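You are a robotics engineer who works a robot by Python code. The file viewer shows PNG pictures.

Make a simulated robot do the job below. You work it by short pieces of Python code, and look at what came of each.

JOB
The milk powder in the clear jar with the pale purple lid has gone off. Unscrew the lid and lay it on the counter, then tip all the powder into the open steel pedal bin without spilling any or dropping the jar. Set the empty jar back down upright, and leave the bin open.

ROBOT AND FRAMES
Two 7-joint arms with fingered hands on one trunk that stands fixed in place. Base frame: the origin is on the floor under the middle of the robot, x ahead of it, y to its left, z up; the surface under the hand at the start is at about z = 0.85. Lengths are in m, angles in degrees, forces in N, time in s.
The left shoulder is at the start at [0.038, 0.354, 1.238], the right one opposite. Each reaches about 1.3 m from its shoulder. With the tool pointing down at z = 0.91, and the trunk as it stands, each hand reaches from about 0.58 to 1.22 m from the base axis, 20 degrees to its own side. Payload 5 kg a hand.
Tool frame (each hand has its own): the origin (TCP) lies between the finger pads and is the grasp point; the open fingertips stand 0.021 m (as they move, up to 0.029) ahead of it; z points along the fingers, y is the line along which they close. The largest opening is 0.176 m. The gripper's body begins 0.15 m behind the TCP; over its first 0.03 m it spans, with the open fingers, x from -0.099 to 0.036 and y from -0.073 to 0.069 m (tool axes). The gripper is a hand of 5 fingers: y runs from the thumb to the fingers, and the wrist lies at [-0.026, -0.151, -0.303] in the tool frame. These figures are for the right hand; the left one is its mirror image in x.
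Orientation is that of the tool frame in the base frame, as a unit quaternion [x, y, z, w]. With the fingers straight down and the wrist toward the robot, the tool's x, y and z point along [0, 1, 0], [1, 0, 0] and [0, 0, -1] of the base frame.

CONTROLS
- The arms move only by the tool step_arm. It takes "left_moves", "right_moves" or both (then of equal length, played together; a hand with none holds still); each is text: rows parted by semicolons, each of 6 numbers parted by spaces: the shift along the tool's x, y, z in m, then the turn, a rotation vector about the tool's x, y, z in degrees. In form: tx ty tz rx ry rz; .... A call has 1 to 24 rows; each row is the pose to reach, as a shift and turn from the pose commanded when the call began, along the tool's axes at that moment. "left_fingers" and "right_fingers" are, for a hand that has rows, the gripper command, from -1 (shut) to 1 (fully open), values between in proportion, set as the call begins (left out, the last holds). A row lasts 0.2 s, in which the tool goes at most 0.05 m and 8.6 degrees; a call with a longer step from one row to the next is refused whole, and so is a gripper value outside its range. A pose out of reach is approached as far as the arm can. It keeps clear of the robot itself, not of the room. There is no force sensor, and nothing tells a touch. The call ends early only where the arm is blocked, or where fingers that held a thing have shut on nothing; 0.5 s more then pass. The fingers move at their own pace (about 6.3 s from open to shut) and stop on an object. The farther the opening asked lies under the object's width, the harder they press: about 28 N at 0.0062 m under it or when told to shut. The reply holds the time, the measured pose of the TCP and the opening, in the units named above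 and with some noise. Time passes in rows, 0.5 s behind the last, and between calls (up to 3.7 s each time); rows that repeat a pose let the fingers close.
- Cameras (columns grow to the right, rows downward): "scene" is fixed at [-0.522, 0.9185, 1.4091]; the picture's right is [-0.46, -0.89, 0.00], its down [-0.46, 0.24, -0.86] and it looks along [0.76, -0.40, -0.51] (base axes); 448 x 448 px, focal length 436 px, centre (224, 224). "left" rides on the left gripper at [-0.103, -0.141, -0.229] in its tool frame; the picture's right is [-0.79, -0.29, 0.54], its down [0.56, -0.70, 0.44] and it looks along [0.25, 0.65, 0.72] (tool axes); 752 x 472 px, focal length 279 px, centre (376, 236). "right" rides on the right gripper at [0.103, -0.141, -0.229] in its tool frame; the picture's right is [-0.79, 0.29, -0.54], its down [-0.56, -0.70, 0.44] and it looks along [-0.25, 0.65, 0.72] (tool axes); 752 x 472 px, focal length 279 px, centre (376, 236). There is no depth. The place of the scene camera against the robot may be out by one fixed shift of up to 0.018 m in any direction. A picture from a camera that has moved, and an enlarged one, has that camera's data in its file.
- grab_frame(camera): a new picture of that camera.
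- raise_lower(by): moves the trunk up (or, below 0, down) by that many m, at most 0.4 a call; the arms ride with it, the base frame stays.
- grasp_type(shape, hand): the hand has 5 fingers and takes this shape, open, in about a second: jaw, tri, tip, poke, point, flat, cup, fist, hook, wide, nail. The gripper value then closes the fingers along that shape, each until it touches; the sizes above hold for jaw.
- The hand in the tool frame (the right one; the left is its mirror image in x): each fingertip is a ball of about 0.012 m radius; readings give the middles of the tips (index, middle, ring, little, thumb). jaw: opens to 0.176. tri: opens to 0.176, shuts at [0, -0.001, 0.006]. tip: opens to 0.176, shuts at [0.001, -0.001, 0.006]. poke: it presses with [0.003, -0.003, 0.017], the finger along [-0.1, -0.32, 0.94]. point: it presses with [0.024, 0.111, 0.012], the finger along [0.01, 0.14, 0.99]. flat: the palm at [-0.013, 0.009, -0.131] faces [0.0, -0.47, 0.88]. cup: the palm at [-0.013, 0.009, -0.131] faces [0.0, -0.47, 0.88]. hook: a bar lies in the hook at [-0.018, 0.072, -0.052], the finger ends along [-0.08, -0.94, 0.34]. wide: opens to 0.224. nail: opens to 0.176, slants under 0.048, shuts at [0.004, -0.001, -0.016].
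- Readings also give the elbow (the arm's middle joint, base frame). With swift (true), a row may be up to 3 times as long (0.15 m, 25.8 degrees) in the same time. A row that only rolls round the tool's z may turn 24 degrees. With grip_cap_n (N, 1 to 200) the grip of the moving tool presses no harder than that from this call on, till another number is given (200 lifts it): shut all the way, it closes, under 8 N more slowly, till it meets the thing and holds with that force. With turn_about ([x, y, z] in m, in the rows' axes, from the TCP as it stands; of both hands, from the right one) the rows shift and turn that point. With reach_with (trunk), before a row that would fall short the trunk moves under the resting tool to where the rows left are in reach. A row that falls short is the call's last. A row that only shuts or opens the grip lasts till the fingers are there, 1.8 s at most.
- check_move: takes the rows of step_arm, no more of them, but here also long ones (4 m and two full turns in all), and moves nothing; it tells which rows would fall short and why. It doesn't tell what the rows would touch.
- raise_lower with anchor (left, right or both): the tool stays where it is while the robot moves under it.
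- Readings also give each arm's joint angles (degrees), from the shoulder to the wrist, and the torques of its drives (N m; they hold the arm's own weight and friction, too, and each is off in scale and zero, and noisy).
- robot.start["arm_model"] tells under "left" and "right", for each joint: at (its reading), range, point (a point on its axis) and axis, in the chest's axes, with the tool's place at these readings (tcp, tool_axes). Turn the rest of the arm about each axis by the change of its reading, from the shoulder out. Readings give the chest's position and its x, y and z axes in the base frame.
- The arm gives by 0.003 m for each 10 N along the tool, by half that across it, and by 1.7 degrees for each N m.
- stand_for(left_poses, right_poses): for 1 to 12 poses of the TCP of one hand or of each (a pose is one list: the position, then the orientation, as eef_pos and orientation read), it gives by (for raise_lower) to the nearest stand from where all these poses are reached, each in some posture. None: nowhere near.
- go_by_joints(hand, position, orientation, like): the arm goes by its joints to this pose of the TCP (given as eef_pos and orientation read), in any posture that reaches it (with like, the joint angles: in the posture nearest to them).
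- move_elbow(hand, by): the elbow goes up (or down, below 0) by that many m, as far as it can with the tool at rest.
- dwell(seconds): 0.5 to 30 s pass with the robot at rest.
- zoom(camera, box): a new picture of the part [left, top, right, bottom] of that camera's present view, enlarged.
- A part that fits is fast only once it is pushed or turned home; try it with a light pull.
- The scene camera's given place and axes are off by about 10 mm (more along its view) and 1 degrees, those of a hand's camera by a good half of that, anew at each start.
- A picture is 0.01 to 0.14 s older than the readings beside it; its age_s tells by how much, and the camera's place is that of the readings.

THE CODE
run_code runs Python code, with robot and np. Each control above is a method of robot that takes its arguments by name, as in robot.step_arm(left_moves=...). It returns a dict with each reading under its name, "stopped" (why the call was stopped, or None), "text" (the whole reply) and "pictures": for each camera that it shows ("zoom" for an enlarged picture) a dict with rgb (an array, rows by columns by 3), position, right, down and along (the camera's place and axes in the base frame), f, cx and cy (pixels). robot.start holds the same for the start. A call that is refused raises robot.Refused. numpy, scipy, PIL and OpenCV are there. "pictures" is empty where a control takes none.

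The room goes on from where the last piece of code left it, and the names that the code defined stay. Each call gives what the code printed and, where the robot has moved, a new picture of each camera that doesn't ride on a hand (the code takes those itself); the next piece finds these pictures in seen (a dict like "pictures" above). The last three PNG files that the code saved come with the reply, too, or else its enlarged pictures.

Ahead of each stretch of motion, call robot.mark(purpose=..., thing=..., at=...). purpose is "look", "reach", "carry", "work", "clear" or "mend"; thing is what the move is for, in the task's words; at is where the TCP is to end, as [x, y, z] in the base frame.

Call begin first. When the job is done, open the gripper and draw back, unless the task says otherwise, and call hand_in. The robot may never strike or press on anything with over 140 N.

Request:
begin()

```text
The code runs in /workdir/runs/start0.
time: 0.0
left_eef_pos: [0.4899, 0.7121, 1.0719]
left_orientation: [0.707, 0.708, 0.0, -0.001]
left_width: 0.1756
left_shape: jaw
left_fingertips: [[-0.0105, 0.0993, 0.0058], [0.0191, 0.0999, 0.0071], [0.0477, 0.1001, 0.0003], [0.0747, 0.0987, -0.0322], [-0.0004, -0.1005, 0.004]]
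left_joint angles: [-3.1, 61.3, 52.4, 126.8, 75.7, -104.7, 13.2]
left_joint torques: [31.05, 36.35, 25.41, 4.21, -1.36, 6.01, 0.35]
left_elbow: [0.0339, 0.806, 1.0197]
right_eef_pos: [0.7633, 0.0384, 1.0859]
right_orientation: [0.707, 0.707, -0.001, -0.001]
right_width: 0.1757
right_shape: jaw
right_fingertips: [[0.0113, 0.0997, 0.0064], [-0.0191, 0.1002, 0.0066], [-0.0475, 0.1013, 0.0], [-0.0748, 0.0983, -0.032], [0.0, -0.1006, 0.0036]]
right_joint angles: [77.0, 2.4, -51.0, 98.4, 31.7, -116.9, 60.2]
right_joint torques: [73.54, -6.99, 25.37, 10.54, -4.57, 2.85, 0.36]
right_elbow: [0.5228, -0.3468, 1.1147]
trunk travel left (down, up): [-0.397, 0.404]
chest position: [0.0358, -0.0001, 1.2389]
chest axes: [[0.9963, -0.0002, -0.0858], [0.0002, 1.0, -0.0002], [0.0858, 0.0001, 0.9963]]
at 0 s; pictures: scene
```

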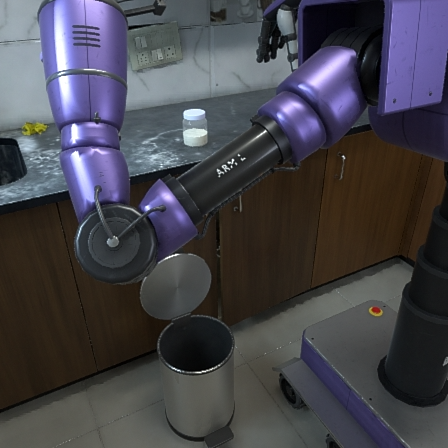

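```python
from PIL import Image
import json
print(robot.start.keys())
print(robot.start['arm_model'])
def save(p,name,scale=1):
    im=Image.fromarray(p['rgb'].astype(np.uint8))
    if scale!=1: im=im.resize((int(im.width*scale),int(im.height*scale)),Image.LANCZOS)
    im.save(name)
P0={}
for c in ['scene','left','right']:
    r=robot.grab_frame(camera=c); p=r['pictures'][c]; P0[c]=p
    print(c,{k:v for k,v in p.items() if k!='rgb'})
    save(p,c+'.png',2)
```

```text
dict_keys(['stopped', 'text', 'time', 'left_eef_pos', 'left_orientation', 'left_width', 'left_shape', 'left_fingertips', 'left_joint angles', 'left_joint torques', 'left_elbow', 'right_eef_pos', 'right_orientation', 'right_width', 'right_shape', 'right_fingertips', 'right_joint angles', 'right_joint torques', 'right_elbow', 'trunk travel left (down, up)', 'chest position', 'chest axes', 'pictures', 'arm_model'])
{'left': {'at': [-3.13, 61.27, 52.4, 126.84, 75.75, -104.66, 13.2], 'range': [[-66.0, 170.0], [-23.0, 147.0], [-147.0, 147.0], [2.0, 144.0], [-164.0, 164.0], [-115.0, 115.0], [-172.0, 172.0]], 'point': [[0.0023, 0.2682, -0.0005], [0.0023, 0.3539, -0.0005], [-0.0006, 0.4853, -0.0724], [0.0161, 0.8057, -0.2156], [0.1065, 0.8073, -0.0935], [0.2701, 0.738, 0.1646], [0.3073, 0.7381, 0.1241]], 'axis': [[0.0, -1.0, -0.0002], [0.9992, 0.0, -0.0404], [0.0194, -0.8769, 0.4802], [0.7701, -0.2932, -0.5666], [-0.522, 0.2211, -0.8238], [-0.1659, -0.9737, -0.1562], [-0.6773, -0.0026, 0.7357]], 'slides': [False, False, False, False, False, False, False], 'tcp': [0.4498, 0.7126, -0.1218], 'tool_axes': [[-0.0021, 1.0, 0.0016], [0.9952, 0.0019, 0.0981], [0.0981, 0.0018, -0.9952]]}, 'right': {'at': [77.05, 2.39, -51.01, 98.41, 31.7, -116.88, 60.25], 'range': [[-66.0, 170.0], [-23.0, 147.0], [-147.0, 147.0], [2.0, 144.0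], [-164.0, 164.0], [-115.0, 115.0], [-172.0, 172.0]], 'point': [[0.0023, -0.2686, -0.0006], [0.0023, -0.3543, -0.0007], [0.1486, -0.3606, -0.0321], [0.496, -0.3466, -0.0831], [0.5352, -0.2298, 0.0058], [0.5413, 0.0128, 0.204], [0.5786, 0.0128, 0.1636]], 'axis': [[0.0, -1.0, -0.0002], [-0.2102, 0.0002, -0.9777], [0.9768, -0.0417, -0.21], [0.1377, -0.6287, 0.7653], [0.0194, 0.7743, 0.6326], [0.6375, -0.497, 0.5888], [0.6782, -0.0006, -0.7349]], 'slides': [False, False, False, False, False, False, False], 'tcp': [0.7214, 0.0389, -0.0822], 'tool_axes': [[0.001, 1.0, 0.0001], [0.995, -0.001, 0.0994], [0.0994, 0.0, -0.995]]}}
scene {'position': array([-0.522 ,  0.9185,  1.4091]), 'right': array([-0.4643, -0.8857,  0.    ]), 'down': array([-0.4561,  0.2391, -0.8572]), 'along': array([ 0.7592, -0.398 , -0.5149]), 'f': 435.6, 'cx': 224.0, 'cy': 224.0, 'age_s': 0.086}
left {'position': array([0.3491, 0.609 , 1.2996]), 'right': array([-0.2869, -0.7911, -0.5403]), 'down': array([-0.7041,  0.5566, -0.4411]), 'along': array([ 0.6496,  0.2539, -0.7166]), 'f': 278.8, 'cx': 376.0, 'cy': 236.0, 'age_s': 0.046}
right {'position': array([0.6222, 0.1427, 1.3127]), 'right': array([ 0.287 , -0.7906,  0.5408]), 'down': array([-0.7031, -0.5574, -0.4416]), 'along': array([ 0.6506, -0.2535, -0.7158]), 'f': 278.8, 'cx': 376.0, 'cy': 236.0, 'age_s': 0.05}
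at 0 s; pictures: scene.png, left.png, right.png
```

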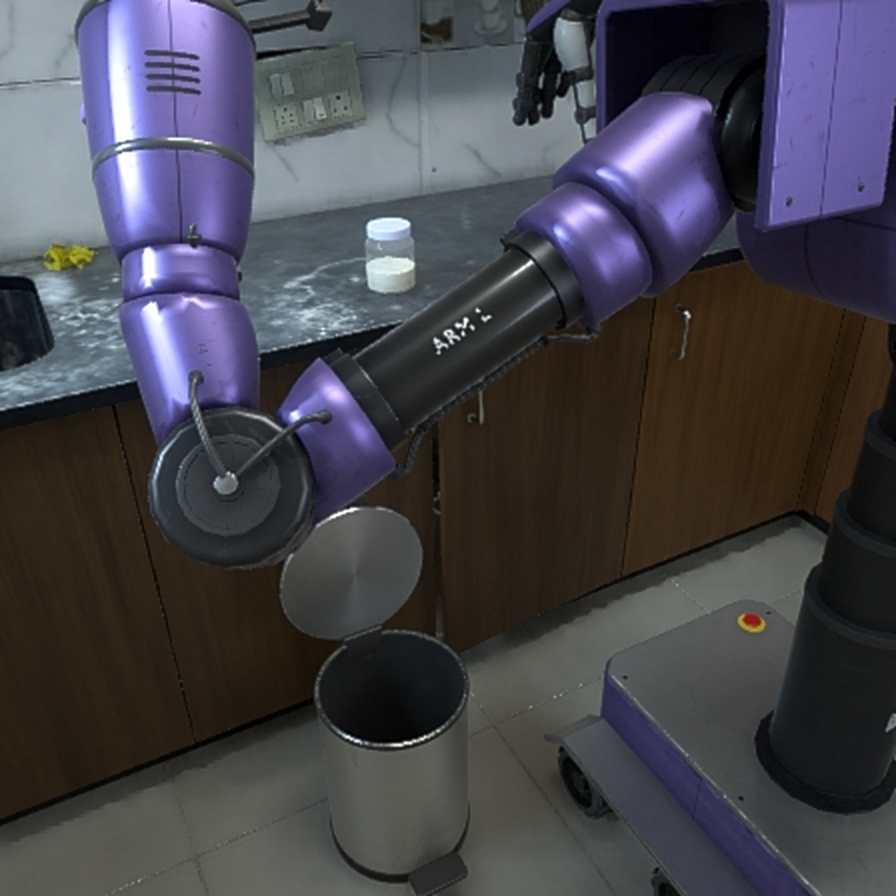

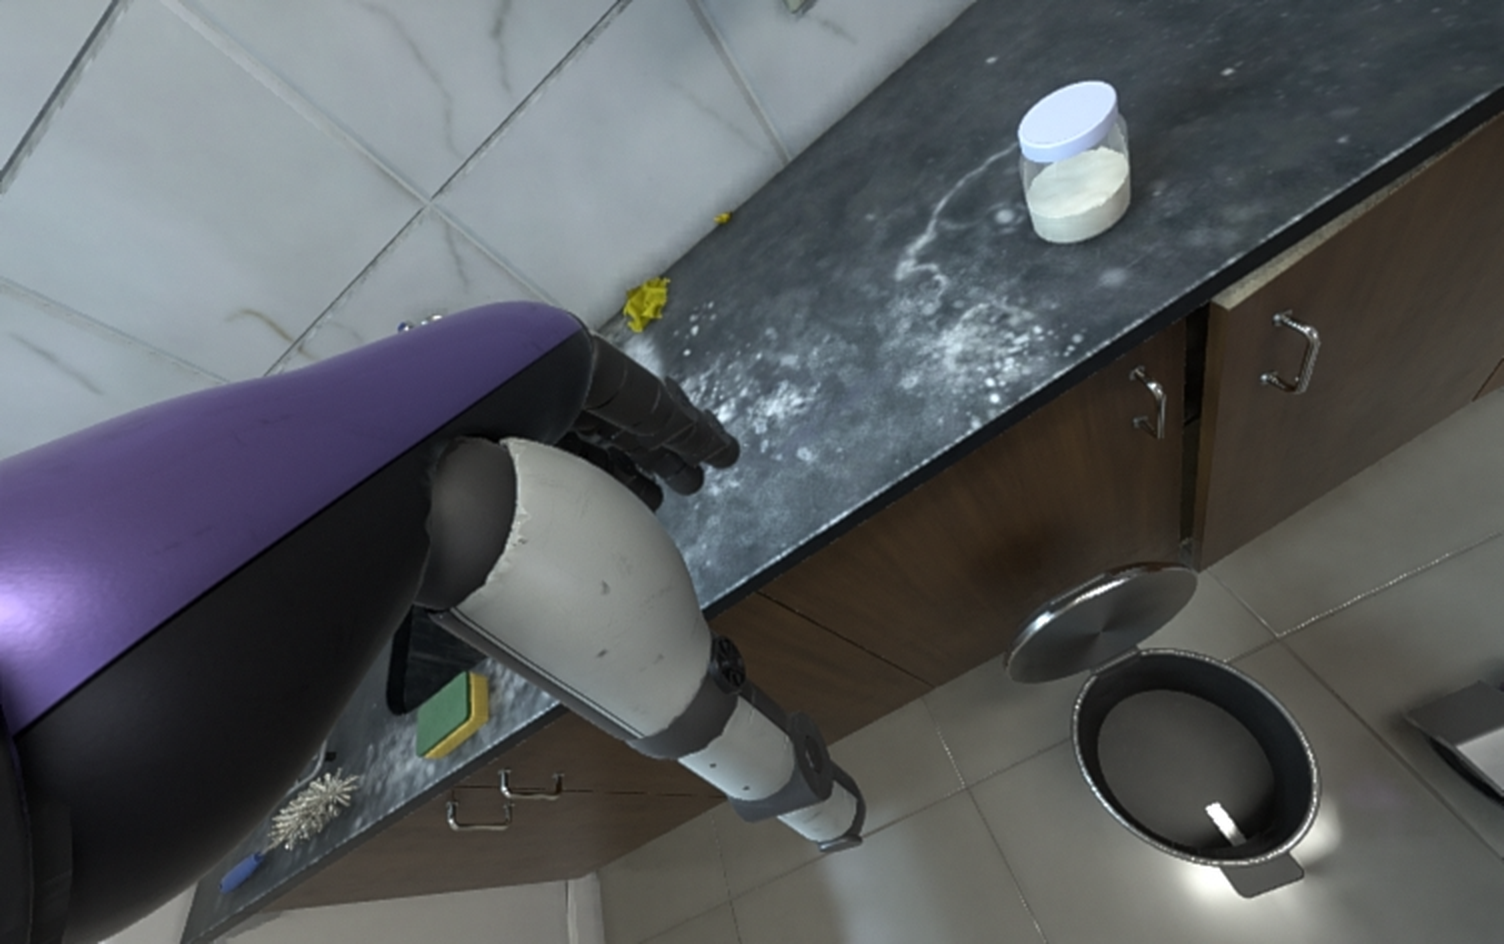

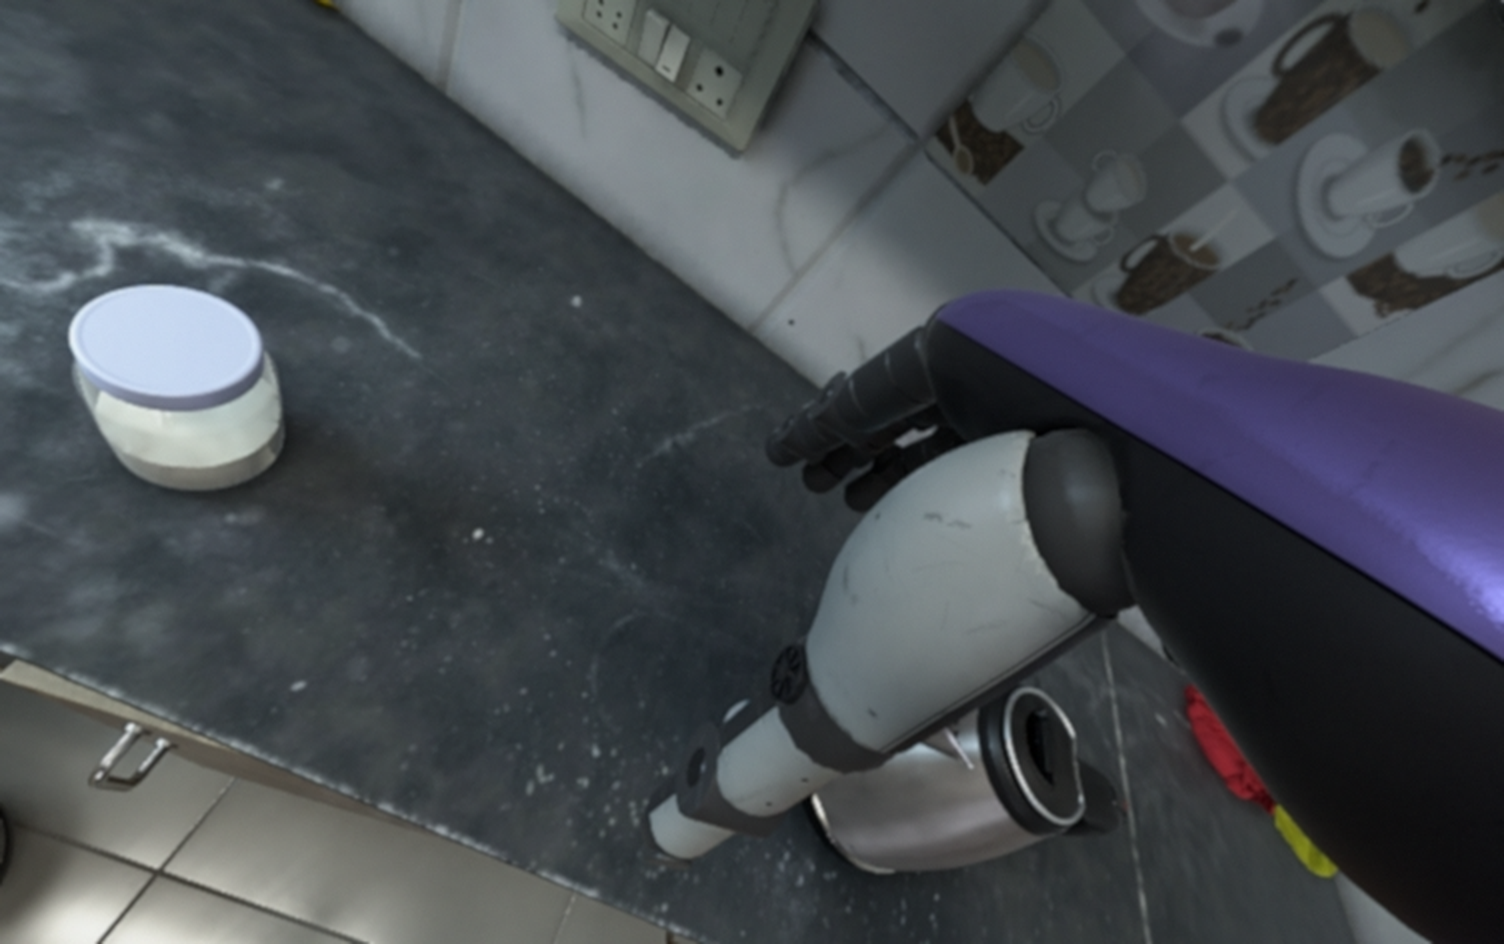

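```python
Z={}
def zoom(c,box,name=None):
    r=robot.zoom(camera=c,box=box); p=r['pictures']['zoom']
    if name: Z[name]=p; save(p,name+'.png')
    print(name,p['rgb'].shape,{k:v for k,v in p.items() if k!='rgb'})
    return p
zoom('scene',[155,88,235,168],'js')
zoom('left',[487,30,587,130],'jl')
zoom('right',[20,125,160,265],'jr')
```

```text
js (448, 448, 3) {'position': array([-0.522 ,  0.9185,  1.4091]), 'right': array([-0.4643, -0.8857,  0.    ]), 'down': array([-0.4561,  0.2391, -0.8572]), 'along': array([ 0.7592, -0.398 , -0.5149]), 'f': 2439.3, 'cx': 386.4, 'cy': 761.6, 'age_s': 0.086}
jl (472, 752, 3) {'position': array([0.3491, 0.609 , 1.2996]), 'right': array([-0.2869, -0.7911, -0.5403]), 'down': array([-0.7041,  0.5566, -0.4411]), 'along': array([ 0.6496,  0.2539, -0.7166]), 'f': 1315.9, 'cx': -383.9, 'cy': 972.3, 'age_s': 0.046}
jr (472, 752, 3) {'position': array([0.6222, 0.1427, 1.3127]), 'right': array([ 0.287 , -0.7906,  0.5408]), 'down': array([-0.7031, -0.5574, -0.4416]), 'along': array([ 0.6506, -0.2535, -0.7158]), 'f': 939.9, 'cx': 1267.7, 'cy': 374.2, 'age_s': 0.05}
at 0 s; pictures: js.png, jl.png, jr.png
```

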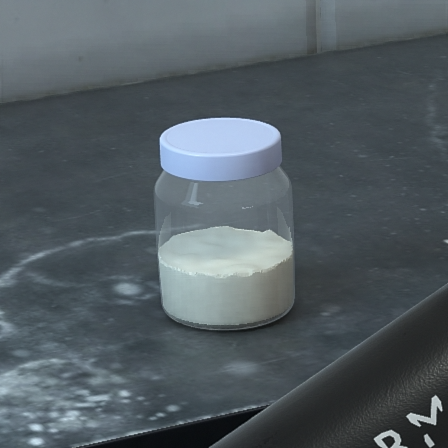

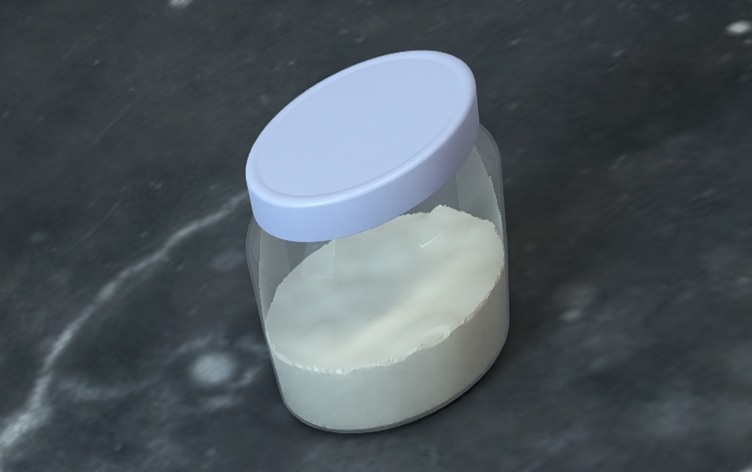

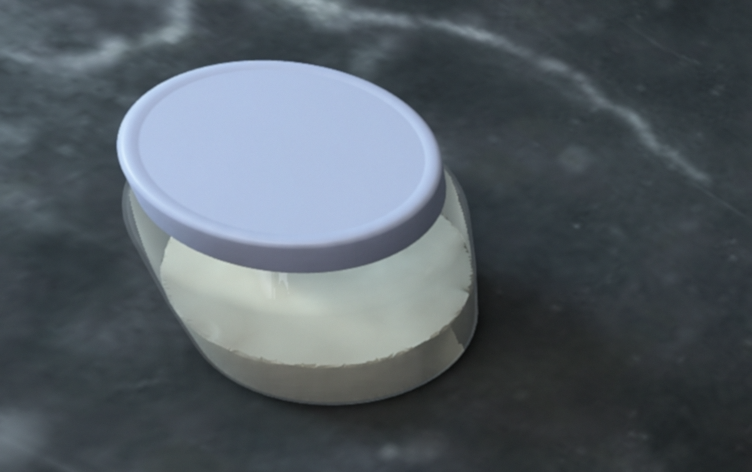

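```python
from scipy.spatial.transform import Rotation as R
from scipy.optimize import least_squares
import cv2
np.set_printoptions(precision=4,suppress=True,linewidth=160)
def ray(p,u,v):
    d=p['along']+p['right']*(u-p['cx'])/p['f']+p['down']*(v-p['cy'])/p['f']
    return np.array(p['position']),d/np.linalg.norm(d)
def proj(p,X):
    X=np.atleast_2d(X)-p['position']
    z=X@p['along']
    return np.stack([p['cx']+p['f']*(X@p['right'])/z,p['cy']+p['f']*(X@p['down'])/z],1)
def onz(p,u,v,z):
    o,d=ray(p,u,v); return o+d*(z-o[2])/d[2]
def tri(obs):
    A=np.zeros((3,3));b=np.zeros(3)
    for p,u,v in obs:
        o,d=ray(p,u,v);M=np.eye(3)-np.outer(d,d);A+=M;b+=M@o
    X=np.linalg.solve(A,b)
    return X,[np.linalg.norm(np.cross(X-ray(p,u,v)[0],ray(p,u,v)[1])) for p,u,v in obs]
print(tri([(Z['js'],221,137),(Z['jl'],361,127),(Z['jr'],281,152)]))
print(tri([(Z['jl'],361,127),(Z['jr'],281,152)]))
zoom('scene',[125,245,325,445],'bs')
zoom('left',[490,270,680,460],'bl')
```

```text
(array([0.7721, 0.3523, 0.9757]), [np.float64(0.012328540737684229), np.float64(0.01210515148739687), np.float64(0.006245148955802366)])
(array([0.778 , 0.3558, 0.9602]), [np.float64(0.001761328359499819), np.float64(0.0017613283594997448)])
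bs (448, 448, 3) {'position': array([-0.522 ,  0.9185,  1.4091]), 'right': array([-0.4643, -0.8857,  0.    ]), 'down': array([-0.4561,  0.2391, -0.8572]), 'along': array([ 0.7592, -0.398 , -0.5149]), 'f': 975.7, 'cx': 221.8, 'cy': -47.0, 'age_s': 0.086}
bl (472, 752, 3) {'position': array([0.3491, 0.609 , 1.2996]), 'right': array([-0.2869, -0.7911, -0.5403]), 'down': array([-0.7041,  0.5566, -0.4411]), 'along': array([ 0.6496,  0.2539, -0.7166]), 'f': 692.6, 'cx': -143.2, 'cy': -84.5, 'age_s': 0.046}
at 0 s; pictures: bs.png, bl.png
```

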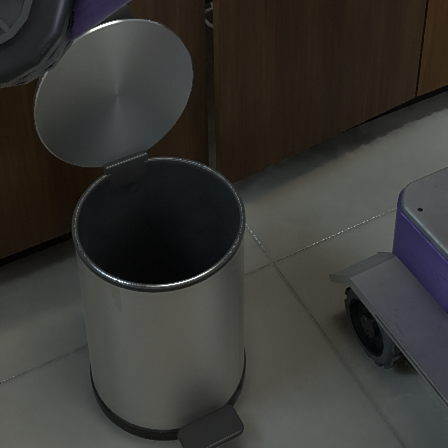

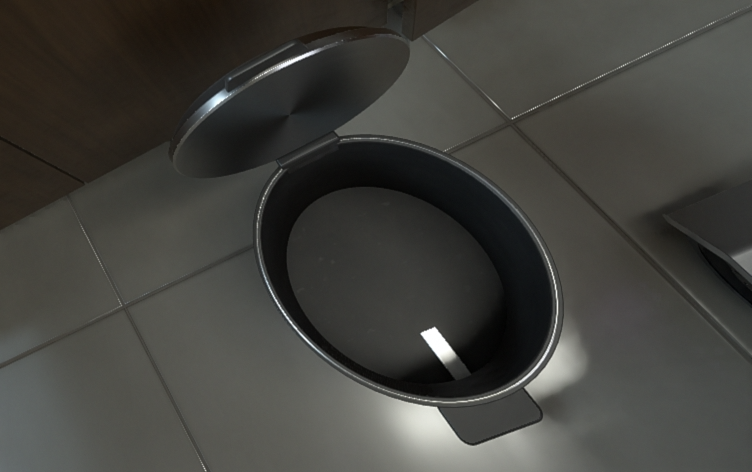

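```python
def fitcirc(obs,x0,fixz=None):
    def res(q):
        z=q[2] if fixz is None else fixz
        out=[]
        for p,pts in obs:
            for u,v in pts:
                X=onz(p,u,v,z); out.append(np.hypot(X[0]-q[0],X[1]-q[1])-q[3])
        return out
    s=least_squares(res,x0)
    if fixz is not None: s.x[2]=fixz
    return s.x,np.abs(s.fun).max()
rim_s=[(74,222),(80,250),(105,277),(150,289),(200,278),(232,251),(244,216),(235,189),(205,166),(170,158),(100,180)]
rim_l=[(256,230),(265,283),(300,337),(360,381),(440,403),(500,395),(545,360),(560,310),(545,250),(500,193),(440,153),(370,137),(270,180)]
print('both',fitcirc([(Z['bs'],rim_s),(Z['bl'],rim_l)],[0.4,0.5,0.4,0.1]))
for z in [0.36,0.38,0.4,0.42,0.44]:
    print(z,fitcirc([(Z['bs'],rim_s)],[0.4,0.5,0.4,0.1],z),fitcirc([(Z['bl'],rim_l)],[0.4,0.5,0.4,0.1],z))
print('foot',fitcirc([(Z['bs'],[(91,385),(100,410),(125,431),(160,440),(238,400),(245,375)])],[0.4,0.5,0.,0.1],0.0))
print('inner bottom',fitcirc([(Z['bl'],[(287,250),(300,305),(360,186),(420,200),(470,235),(502,285),(310,203)])],[0.4,0.5,0.,0.1],0.02))
print('lid ctr',tri([(Z['bs'],116,94),(Z['bl'],291,116)]))
print('hinge',tri([(Z['bs'],126,164),(Z['bl'],308,150)]))
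print('pedal',tri([(Z['bs'],211,428),(Z['bl'],492,417)]))
print('tile cross', onz(Z['bs'],273,262,0), onz(Z['bl'],511,122,0),onz(P0['right'],80,436,0))
# jar lid top
lid_l=[(247,175),(262,130),(310,88),(370,60),(425,51),(462,62),(476,90),(440,145),(380,183),(310,204),(262,200)]
lid_r=[(118,145),(140,95),(190,70),(260,60),(340,73),(405,107),(441,160),(420,208),(360,238),(280,247),(200,231),(140,192)]
lid_s=[(160,138),(180,123),(222,117),(262,122),(281,136),(262,151),(220,157),(180,152)]
print('lid',fitcirc([(Z['jl'],lid_l),(Z['jr'],lid_r)],[0.77,0.35,0.96,0.04]))
for z in [0.95,0.96,0.97,0.98,0.99]:
    print(z,[fitcirc([o],[0.77,0.35,0.96,0.04],z)[0] for o in [(Z['jl'],lid_l),(Z['jr'],lid_r),(Z['js'],lid_s)]])
foot_l=[(284,402),(305,425),(350,433),(410,422),(465,392),(500,355),(509,325)]
foot_r=[(215,368),(260,394),(330,405),(400,395),(450,368),(476,325)]
foot_s=[(163,305),(180,322),(225,331),(270,323),(294,304)]
print('foot',fitcirc([(Z['jl'],foot_l),(Z['jr'],foot_r)],[0.77,0.35,0.86,0.04]))
for z in [0.83,0.84,0.85,0.86]:
    print(z,[fitcirc([o],[0.77,0.35,0.96,0.04],z)[0] for o in [(Z['jl'],foot_l),(Z['jr'],foot_r),(Z['js'],foot_s)]])
# counter marks
print('dot1',tri([(P0['left'],991/2,61/2),(P0['right'],576/2,301/2)]))
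print('dot2',tri([(P0['left'],1228/2,72/2),(P0['right'],478/2,534/2)]))
print('edge L',[onz(P0['left'],u/2,v/2,0.85) for u,v in [(705,608),(1000,415),(1250,250),(1500,88)]])
print('edge R',[onz(P0['right'],u/2,v/2,0.85) for u,v in [(0,645),(300,768),(590,892)]])
print('edge S',[onz(P0['scene'],u/2,v/2,0.85) for u,v in [(0,412),(300,345),(720,252)]])
```

```text
both (array([0.4002, 0.546 , 0.3762, 0.1193]), np.float64(0.011914088003611323))
0.36 (array([0.4106, 0.5309, 0.36  , 0.1232]), np.float64(0.0029511775767382398)) (array([0.404 , 0.5532, 0.36  , 0.1193]), np.float64(0.001066630562788301))
0.38 (array([0.3928, 0.5382, 0.38  , 0.1208]), np.float64(0.0028949167460016884)) (array([0.4028, 0.5544, 0.38  , 0.1168]), np.float64(0.0010439254805313103))
0.4 (array([0.3751, 0.5456, 0.4   , 0.1185]), np.float64(0.002838643423008977)) (array([0.4016, 0.5555, 0.4   , 0.1143]), np.float64(0.0010212164380136307))
0.42 (array([0.3573, 0.553 , 0.42  , 0.1161]), np.float64(0.0027825182793503045)) (array([0.4005, 0.5567, 0.42  , 0.1117]), np.float64(0.0009985176444403665))
0.44 (array([0.3395, 0.5604, 0.44  , 0.1138]), np.float64(0.002726133120161095)) (array([0.3993, 0.5579, 0.44  , 0.1092]), np.float64(0.0009758193557197758))
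foot (array([0.4257, 0.5215, 0.    , 0.1276]), np.float64(0.0011389926381058235))
inner bottom (array([0.4065, 0.5518, 0.02  , 0.1172]), np.float64(0.0012324332434314467))
lid ctr (array([0.5237, 0.5492, 0.5129]), [np.float64(0.0063602909172714855), np.float64(0.006360290917271423)])
hinge (array([0.5149, 0.5464, 0.3838]), [np.float64(0.008186878732112378), np.float64(0.008186878732112357)])
pedal (array([0.2479, 0.5447, 0.0913]), [np.float64(0.010871220536691593), np.float64(0.010871220536691484)])
tile cross [0.5359 0.2577 0.    ] [0.5105 0.2958 0.    ] [0.4927 0.2947 0.    ]
lid (array([0.7804, 0.355 , 0.9596, 0.0356]), np.float64(0.003034781341955499))
0.95 [array([0.7953, 0.3493, 0.95  , 0.0361]), array([0.7825, 0.3594, 0.95  , 0.0369]), array([0.8893, 0.2979, 0.95  , 0.0408])]
0.96 [array([0.7825, 0.3567, 0.96  , 0.035 ]), array([0.7781, 0.3534, 0.96  , 0.0359]), array([0.8585, 0.3114, 0.96  , 0.0399])]
0.97 [array([0.7697, 0.3642, 0.97  , 0.034 ]), array([0.7737, 0.3475, 0.97  , 0.0349]), array([0.8278, 0.3249, 0.97  , 0.039 ])]
0.98 [array([0.757 , 0.3716, 0.98  , 0.033 ]), array([0.7693, 0.3415, 0.98  , 0.0339]), array([0.7971, 0.3384, 0.98  , 0.0381])]
0.99 [array([0.7442, 0.379 , 0.99  , 0.0319]), array([0.7648, 0.3355, 0.99  , 0.0329]), array([0.7663, 0.3519, 0.99  , 0.0373])]
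foot (array([0.7808, 0.3547, 0.8606, 0.0431]), np.float64(0.005282071829737875))
0.83 [array([0.8094, 0.3409, 0.83  , 0.0426]), array([0.7865, 0.3649, 0.83  , 0.0433]), array([-529.6256,  273.1702,    0.83  ,  596.5757])]
0.84 [array([0.7996, 0.3466, 0.84  , 0.0417]), array([0.7831, 0.3603, 0.84  , 0.0424]), array([-263.2109,  136.1404,    0.84  ,  296.9596])]
0.85 [array([0.7898, 0.3523, 0.85  , 0.0407]), array([0.7797, 0.3557, 0.85  , 0.0415]), array([-412.7312,  213.054 ,    0.85  ,  465.0759])]
0.86 [array([0.78  , 0.358 , 0.86  , 0.0398]), array([0.7763, 0.3511, 0.86  , 0.0406]), array([-359.9562,  185.9014,    0.86  ,  405.699 ])]
dot1 (array([1.1082, 0.2479, 0.845 ]), [np.float64(0.0022007080783775215), np.float64(0.002200708078377399)])
dot2 (array([0.821 , 0.1779, 0.8478]), [np.float64(0.004460612726923153), np.float64(0.004460612726923047)])
edge L [array([0.639 , 0.8725, 0.85  ]), array([0.642 , 0.5326, 0.85  ]), array([0.645 , 0.3128, 0.85  ]), array([0.6454, 0.1384, 0.85  ])]
edge R [array([0.6355, 0.3298, 0.85  ]), array([0.6371, 0.1732, 0.85  ]), array([ 0.6366, -0.0276,  0.85  ])]
edge S [array([0.6637, 0.974 , 0.85  ]), array([0.6839, 0.5456, 0.85  ]), array([ 0.7225, -0.3459,  0.85  ])]
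at 0 s; pictures: none, as the robot has not moved
```

```python
robot.mark(purpose='reach',thing='pale purple lid',at=[0.763,0.038,1.086])
r=robot.grasp_type(shape='tri',hand='right')
print(r['text'])
last=r
zoom('scene',[235,0,315,80],'hs')
p=robot.grab_frame(camera='right')['pictures']['right']; save(p,'right.png',2); P1r=p
for nm,(u,v,z) in {'kettle foot':(850,835,0.85),'kettle top':(1040,755,1.05),'ktop2':(1040,755,1.08),'wall':(600,215,0.85)}.items():
    print(nm,onz(P0['right'],u/2,v/2,z))
```

```text
time: 0.9
left_eef_pos: [0.4893, 0.7135, 1.0713]
left_orientation: [0.707, 0.708, -0.001, -0.001]
left_width: 0.1756
left_shape: jaw
left_fingertips: [[-0.0105, 0.0993, 0.0058], [0.0191, 0.0999, 0.0071], [0.0477, 0.1001, 0.0003], [0.0747, 0.0987, -0.0322], [-0.0004, -0.1005, 0.004]]
left_joint angles: [-3.2, 61.2, 52.4, 126.8, 75.7, -104.7, 13.2]
left_joint torques: [30.61, 34.89, 25.12, 4.03, -1.42, 6.16, 0.2]
left_elbow: [0.0295, 0.8059, 1.0214]
right_eef_pos: [0.763, 0.0381, 1.0862]
right_orientation: [0.708, 0.706, -0.002, -0.001]
right_width: 0.1742
right_shape: tri
right_fingertips: [[0.015, 0.0997, 0.0055], [-0.0152, 0.1001, 0.0073], [-0.0431, -0.0125, -0.0885], [-0.0646, -0.0163, -0.0988], [0.0, -0.1006, 0.0036]]
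right_joint angles: [77.1, 2.3, -51.0, 98.3, 31.7, -117.0, 60.3]
right_joint torques: [72.41, -6.45, 26.86, 10.59, -4.72, 2.87, 0.37]
right_elbow: [0.5242, -0.3448, 1.113]
trunk travel left (down, up): [-0.397, 0.404]
chest position: [0.0356, -0.0001, 1.2389]
chest axes: [[0.9963, -0.0002, -0.0857], [0.0002, 1.0, -0.0002], [0.0857, 0.0001, 0.9963]]
hs (448, 448, 3) {'position': array([-0.522 ,  0.9185,  1.4091]), 'right': array([-0.4643, -0.8857,  0.    ]), 'down': array([-0.4561,  0.2391, -0.8572]), 'along': array([ 0.7592, -0.398 , -0.5149]), 'f': 2439.3, 'cx': -61.6, 'cy': 1254.4, 'age_s': 0.117}
kettle foot [ 0.7462 -0.2421  0.85  ]
kettle top [ 0.798 -0.233  1.05 ]
ktop2 [ 0.7779 -0.1901  1.08  ]
wall [1.2509 0.2963 0.85  ]
at 1 s; pictures: scene, hs.png, right.png
```

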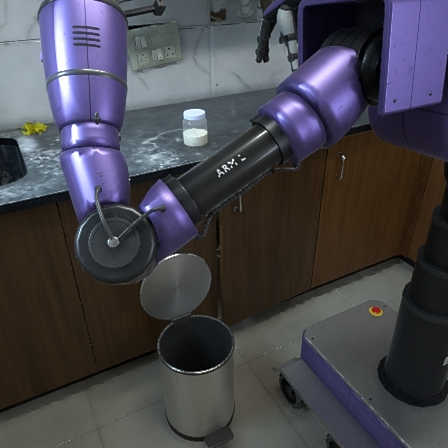

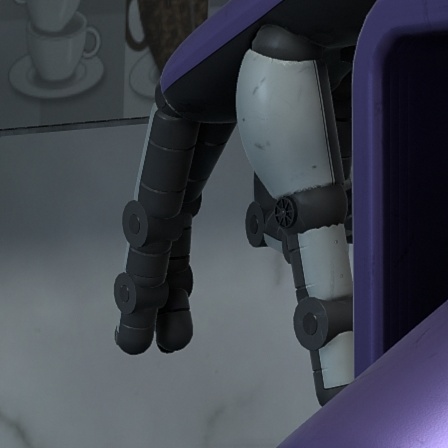

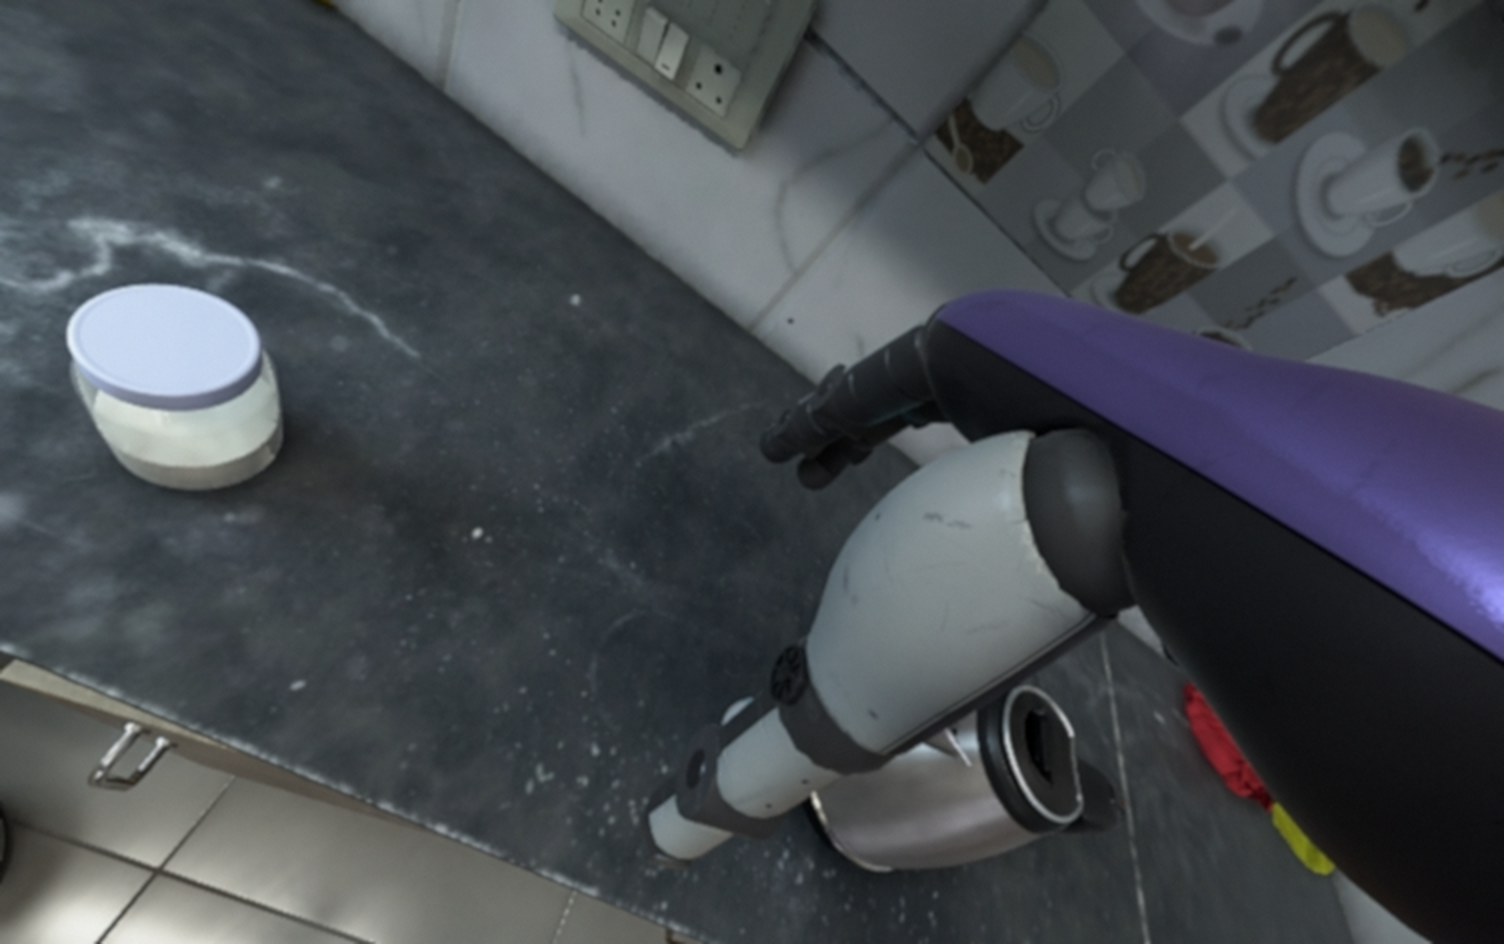

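```python
AM=robot.start['arm_model']
def chest(r): return np.array(r['chest position']),np.array(r['chest axes']).T
CH=chest(last)
def rodr(a,t):
    K=np.array([[0,-a[2],a[1]],[a[2],0,-a[0]],[-a[1],a[0],0]]); return np.eye(3)+np.sin(t)*K+(1-np.cos(t))*K@K
MM={}
for h in AM:
    m=AM[h]; ax=np.array(m['axis']); ax/=np.linalg.norm(ax,axis=1)[:,None]
    MM[h]=dict(at=np.array(m['at']),pt=np.array(m['point']),ax=ax,tcp=np.array(m['tcp']),R=R.from_matrix(np.array(m['tool_axes']).T).as_matrix(),rg=np.array(m['range']))
def fk(h,q,ch=None,full=False):
    ch=ch or CH; m=MM[h]; Rm=ch[1].copy(); t=ch[0].copy(); pts=[];axs=[]
    for i in range(7):
        pts.append(Rm@m['pt'][i]+t); axs.append(Rm@m['ax'][i])
        Ri=rodr(m['ax'][i],np.radians(q[i]-m['at'][i]))
        t=t+Rm@(m['pt'][i]-Ri@m['pt'][i]); Rm=Rm@Ri
    p=Rm@m['tcp']+t; Ro=Rm@m['R']
    return (p,Ro,np.array(pts),np.array(axs)) if full else (p,Ro)
def ik(h,p,Ro,q0,ch=None,it=60,cent=0.0,mar=2):
    q=np.array(q0,float); rg=MM[h]['rg']; mid=rg.mean(1); hw=(rg[:,1]-rg[:,0])/2
    for k in range(it):
        pp,RR,pts,axs=fk(h,q,ch,True)
        e=np.r_[p-pp,0.3*R.from_matrix(Ro@RR.T).as_rotvec()]
        J=np.vstack([np.cross(axs,pp-pts).T,0.3*axs.T])
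        if np.linalg.norm(e)<2e-4 and k>5: break
        u=(q-mid)/hw; g=-cent*u**5 if k<5 else np.zeros(7)
        free=np.ones(7,bool)
        for _ in range(3):
            Jf=J*free; Ji=Jf.T@np.linalg.inv(Jf@Jf.T+1e-4*np.eye(6))
            dq=Ji@e+(np.diag(free*1.)-Ji@Jf)@g
            bad=((q>=rg[:,1]-mar-1e-6)&(dq>0))|((q<=rg[:,0]+mar+1e-6)&(dq<0))
            if not (bad&free).any(): break
            free&=~bad
        s=np.abs(dq).max()
        if s>0.2: dq*=0.2/s
        q=np.clip(q+np.degrees(dq),rg[:,0]+mar,rg[:,1]-mar)
    return q,np.linalg.norm(e),pts[3]
def Rz(a): return R.from_euler('z',a,degrees=True).as_matrix()
def Rax(ax,a): ax=np.array(ax,float); return R.from_rotvec(ax/np.linalg.norm(ax)*np.radians(a)).as_matrix()
def Rdown(g): return Rz(g)@np.array([[0,1,0],[1,0,0],[0,0,-1.]]).T
def Rside(psi,th):
    t=np.radians(th); z=np.array([np.cos(t),0,-np.sin(t)]); y=np.array([0,1.,0]); return Rz(psi)@np.array([np.cross(y,z),y,z]).T
for h in ['left','right']:
    print(fk(h,last[h+'_joint angles']),last[h+'_eef_pos'])
qL0=last['left_joint angles'];qR0=last['right_joint angles']
for dz in [0,0.12]:
  ch=(CH[0]+[0,0,dz],CH[1])
  for c in [(0.78,0.355),(0.72,0.2),(0.71,0.1),(0.70,0.04)]:
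    print('dz',dz,c)
    for sgn in (-1,1):
        q=qR0; out=[]
        for g in range(0,300,5):
            qn,e,el=ik('right',np.array([*c,0.985]),Rdown(sgn*g),q,ch,cent=0.05)
            if e>1e-3: break
            q=qn; out.append((sgn*g,q.round(0),el.round(2)))
        if out: print('   ',out[-1],'min elbow z',min(o[2][2] for o in out))
```

```text
(array([0.4731, 0.7128, 1.0778]), array([[-0.0031,  0.9999,  0.0105],
       [ 1.    ,  0.0031,  0.0006],
       [ 0.0005,  0.0105, -0.9999]])) [0.4893, 0.7135, 1.0713]
(array([0.7471, 0.0389, 1.0954]), array([[ 0.003 ,  0.9999,  0.0124],
       [ 1.    , -0.003 , -0.0008],
       [-0.0009,  0.0124, -0.9999]])) [0.763, 0.0381, 1.0862]
dz 0 (0.78, 0.355)
dz 0 (0.72, 0.2)
    (-50, array([ 101.,  -20.,  -92.,   61.,   68., -112.,  125.]), array([ 0.49, -0.15,  1.29])) min elbow z 1.09
    (145, array([  93.,  -21.,  -70.,   22.,  108., -104.,  -97.]), array([ 0.49, -0.14,  1.24])) min elbow z 1.09
dz 0 (0.71, 0.1)
    (-95, array([ 112.,  -21., -114.,   51.,  110., -113.,  159.]), array([ 0.48, -0.15,  1.36])) min elbow z 1.06
    (180, array([ 105.,  -21., -123.,   24.,  153., -113., -136.]), array([ 0.49, -0.15,  1.3 ])) min elbow z 1.06
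dz 0 (0.7, 0.04)
    (-115, array([ 119.,  -19., -131.,   54.,  135., -107.,  170.]), array([ 0.47, -0.16,  1.41])) min elbow z 1.07
    (220, array([ 113.,  -18., -128.,   44.,  142., -113., -170.]), array([ 0.49, -0.17,  1.37])) min elbow z 1.07
dz 0.12 (0.78, 0.355)
dz 0.12 (0.72, 0.2)
    (-50, array([  86.,  -20.,  -89.,   61.,   52., -113.,  124.]), array([ 0.49, -0.15,  1.3 ])) min elbow z 1.14
    (145, array([  88.,  -21.,  -83.,   20.,  115.,  -96., -102.]), array([ 0.49, -0.14,  1.31])) min elbow z 1.14
dz 0.12 (0.71, 0.1)
    (-100, array([  98.,  -21., -110.,   47.,   99., -113.,  165.]), array([ 0.49, -0.14,  1.38])) min elbow z 1.11
    (180, array([  89.,  -19.,  -91.,   23.,  114., -113., -133.]), array([ 0.5 , -0.16,  1.32])) min elbow z 1.11
dz 0.12 (0.7, 0.04)
    (-110, array([ 111.,  -20., -132.,   56.,  127., -100.,  170.]), array([ 0.49, -0.16,  1.47])) min elbow z 1.1
    (225, array([  99.,  -15., -112.,   45.,  118., -113., -168.]), array([ 0.51, -0.19,  1.38])) min elbow z 1.1
at 1 s; pictures: none, as the robot has not moved
```

```python
def pose(r,h): return np.array(r[h+'_eef_pos']),R.from_quat(r[h+'_orientation']).as_matrix()
def chest(r):
    c0,R0=np.array(r['chest position']),np.array(r['chest axes']).T
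    def res(x):
        ch=(c0+x[:3],R.from_rotvec(x[3:]).as_matrix()@R0);o=[]
        for h in ['left','right']:
            p,Ro=fk(h,r[h+'_joint angles'],ch);pm,Rm=pose(r,h)
            o+=list(p-pm)+list(0.3*R.from_matrix(Ro@Rm.T).as_rotvec())
        return o
    s=least_squares(res,np.zeros(6)); return (c0+s.x[:3],R.from_rotvec(s.x[3:]).as_matrix()@R.from_matrix(R0).as_matrix())
CH=chest(last);print(CH)
HS=np.array([[-.015,.0535,.014,.012],[-.016,.066,-.018,.016],[-.018,.075,-.056,.017],[-.02,.055,-.125,.022],
[.015,.0535,.015,.012],[.015,.066,-.018,.016],[.015,.075,-.056,.017],[.045,.035,-.06,.017],[.044,-.003,-.058,.015],[.072,.03,-.07,.017],[.068,-.008,-.068,.016],[.079,.045,-.135,.022],
[0,-.054,.013,.013],[0,-.07,-.022,.018],[0,-.07,-.08,.022],[-.005,-.055,-.125,.03],[-.005,-.035,-.17,.025],[0,.01,-.16,.035],[.06,.01,-.16,.038],[.03,-.04,-.195,.055],[.026,-.09,-.235,.055],[.026,-.151,-.303,.07],[-.103,-.141,-.229,.03],[-.06,-.13,-.245,.02]])
BIN=np.array([0.403,0.552,0.377])
def sdbox(P,lo,hi):
    d=np.maximum(np.array(lo)-P,P-np.array(hi)); return np.linalg.norm(np.maximum(d,0),axis=1)+np.minimum(d.max(1),0)
def sdcyl(P,c,r,zt):
    d=np.stack([np.hypot(P[:,0]-c[0],P[:,1]-c[1])-r,P[:,2]-zt],1); return np.linalg.norm(np.maximum(d,0),axis=1)+np.minimum(d.max(1),0)
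def sdlid(P):
    d=np.stack([np.hypot(P[:,1]-0.553,P[:,2]-0.51)-0.122,np.abs(P[:,0]-0.527)-0.017],1); return np.linalg.norm(np.maximum(d,0),axis=1)+np.minimum(d.max(1),0)
def spheres(h,q,ch=None):
    p,Ro,pts,axs=fk(h,q,ch,True); H=HS.copy()
    if h=='right': H[:,0]*=-1
    S=np.c_[H[:,:3]@Ro.T+p,H[:,3]]
    fa=[np.r_[pts[3]+(pts[5]-pts[3])*t,0.075] for t in np.linspace(0,1,7)]
    ua=[np.r_[pts[3]+(pts[1]-pts[3])*t,0.07] for t in np.linspace(0.15,0.6,4)]
    return np.vstack([S,fa,ua])
def clear(S):
    P=S[:,:3];r=S[:,3]
    return {k:round(float((v-r).min()),3) for k,v in dict(counter=sdbox(P,[0.635,-2,0],[1.3,3,0.85]),bin=sdcyl(P,BIN,0.12,BIN[2]),lid=sdlid(P),kettle=sdcyl(P,[0.78,-0.26],0.1,1.07),base=sdbox(P,[-0.4,-0.33,0],[0.36,0.33,0.32])).items()}
def interp(a,b,n):
    rv=R.from_matrix(b[1]@a[1].T).as_rotvec()
    return [(a[0]+(b[0]-a[0])*t,R.from_rotvec(rv*t).as_matrix()@a[1]) for t in np.linspace(0,1,n+1)[1:]]
def sim(h,q,path,ch=None,verbose=False):
    mc={};me=0
    for p,Ro in path:
        q,e,el=ik(h,p,Ro,q,ch,cent=0.05); c=clear(spheres(h,q,ch)); me=max(me,e)
        for k in c: mc[k]=min(mc.get(k,9),c[k])
        if verbose: print(q.round(0),round(e,4),el.round(2),c)
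    return q,round(me,4),el.round(2),mc
J=np.array([0.781,0.355])
for psi in [-50,-70,-90]:
    G=(np.array([*J,0.907]),Rside(psi,30))
    o=sim('left',qL0,interp(pose(last,'left'),G,15));print(psi,o)
    for ps2 in [0,-20,-50,-80,-110,-130]:
        o2=sim('left',o[0],interp(G,(np.array([0.71,0.05,0.925]),Rside(ps2,30)),15));print('    ',ps2,o2[0].round(0),o2[1:])
```

```text
(array([0.0535, 0.0007, 1.24  ]), array([[ 0.995 ,  0.0014,  0.1003],
       [-0.0015,  1.    ,  0.0013],
       [-0.1003, -0.0014,  0.995 ]]))
-50 (array([  7.1047,  28.9406,  -0.7082, 127.5677,  22.1511, -58.7271,  82.9972]), np.float64(0.0), array([0.11, 0.6 , 0.8 ]), {'counter': 0.013, 'bin': 0.386, 'lid': 0.282, 'kettle': 0.46, 'base': 0.476})
     0 [ 14. -21. -44. 109. -77. -99. 122.] (np.float64(0.0), array([0.15, 0.15, 0.79]), {'counter': 0.014, 'bin': 0.342, 'lid': 0.281, 'kettle': 0.138, 'base': 0.347})
     -20 [  9. -12. -42. 123. -60. -86. 109.] (np.float64(0.0), array([0.12, 0.22, 0.76]), {'counter': 0.014, 'bin': 0.342, 'lid': 0.281, 'kettle': 0.154, 'base': 0.347})
     -50 [ 11.   4. -31. 133. -18. -74.  91.] (np.float64(0.0), array([0.14, 0.37, 0.75]), {'counter': 0.014, 'bin': 0.337, 'lid': 0.281, 'kettle': 0.173, 'base': 0.352})
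     -80 [ 21.  24. -24. 127.  32. -60.  74.] (np.float64(0.0), array([0.21, 0.54, 0.8 ]), {'counter': 0.014, 'bin': 0.355, 'lid': 0.252, 'kettle': 0.188, 'base': 0.45})
     -110 [ 36.  32. -30. 107.  80. -57.  37.] (np.float64(0.0), array([0.31, 0.6 , 0.88]), {'counter': 0.014, 'bin': 0.392, 'lid': 0.239, 'kettle': 0.163, 'base': 0.488})
     -130 [ 46.  26. -33.  89.  98. -72.  14.] (np.float64(0.0), array([0.38, 0.56, 0.91]), {'counter': 0.014, 'bin': 0.397, 'lid': 0.237, 'kettle': 0.152, 'base': 0.496})
-70 (array([ 10.8002,  40.6154,  -0.694 , 116.4819,  57.3423, -49.3656,  59.2212]), np.float64(0.0), array([0.13, 0.68, 0.86]), {'counter': 0.013, 'bin': 0.445, 'lid': 0.289, 'kettle': 0.475, 'base': 0.572})
     0 [ 14. -21. -44. 109. -77. -99. 122.] (np.float64(0.0), array([0.15, 0.15, 0.79]), {'counter': 0.014, 'bin': 0.341, 'lid': 0.279, 'kettle': 0.138, 'base': 0.347})
     -20 [  9. -13. -42. 123. -61. -85. 108.] (np.float64(0.0), array([0.11, 0.22, 0.76]), {'counter': 0.014, 'bin': 0.341, 'lid': 0.278, 'kettle': 0.154, 'base': 0.347})
     -50 [ 10.   3. -30. 133. -18. -74.  89.] (np.float64(0.0), array([0.14, 0.36, 0.74]), {'counter': 0.014, 'bin': 0.336, 'lid': 0.276, 'kettle': 0.173, 'base': 0.35})
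     -80 [ 20.  22. -23. 127.  32. -61.  72.] (np.float64(0.0), array([0.21, 0.53, 0.8 ]), {'counter': 0.014, 'bin': 0.35, 'lid': 0.252, 'kettle': 0.188, 'base': 0.441})
     -110 [ 35.  30. -27. 107.  78. -60.  36.] (np.float64(0.0), array([0.3 , 0.59, 0.87]), {'counter': 0.014, 'bin': 0.417, 'lid': 0.231, 'kettle': 0.163, 'base': 0.532})
     -130 [ 45.  25. -30.  89.  96. -74.  14.] (np.float64(0.0), array([0.38, 0.55, 0.91]), {'counter': 0.014, 'bin': 0.435, 'lid': 0.229, 'kettle': 0.152, 'base': 0.549})
-90 (array([ 21.5925,  46.1822,  -7.7889, 100.9295,  90.0984, -53.9336,  28.517 ]), np.float64(0.0), array([0.19, 0.71, 0.91]), {'counter': 0.013, 'bin': 0.481, 'lid': 0.296, 'kettle': 0.486, 'base': 0.631})
     0 [ 14. -21. -44. 109. -77. -99. 122.] (np.float64(0.0), array([0.15, 0.15, 0.79]), {'counter': 0.014, 'bin': 0.338, 'lid': 0.282, 'kettle': 0.138, 'base': 0.348})
     -20 [ 10. -12. -42. 123. -60. -87. 109.] (np.float64(0.0), array([0.12, 0.23, 0.76]), {'counter': 0.014, 'bin': 0.338, 'lid': 0.281, 'kettle': 0.154, 'base': 0.348})
     -50 [ 12.   5. -32. 133. -18. -75.  92.] (np.float64(0.0), array([0.15, 0.38, 0.75]), {'counter': 0.014, 'bin': 0.333, 'lid': 0.275, 'kettle': 0.173, 'base': 0.355})
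     -80 [ 21.  25. -25. 127.  31. -60.  75.] (np.float64(0.0), array([0.22, 0.55, 0.81]), {'counter': 0.014, 'bin': 0.359, 'lid': 0.252, 'kettle': 0.188, 'base': 0.458})
     -110 [ 35.  31. -28. 107.  79. -58.  36.] (np.float64(0.0), array([0.31, 0.59, 0.88]), {'counter': 0.014, 'bin': 0.425, 'lid': 0.235, 'kettle': 0.163, 'base': 0.541})
     -130 [ 45.  25. -31.  89.  97. -74.  14.] (np.float64(0.0), array([0.38, 0.55, 0.91]), {'counter': 0.014, 'bin': 0.447, 'lid': 0.231, 'kettle': 0.152, 'base': 0.553})
at 1 s; pictures: none, as the robot has not moved
```

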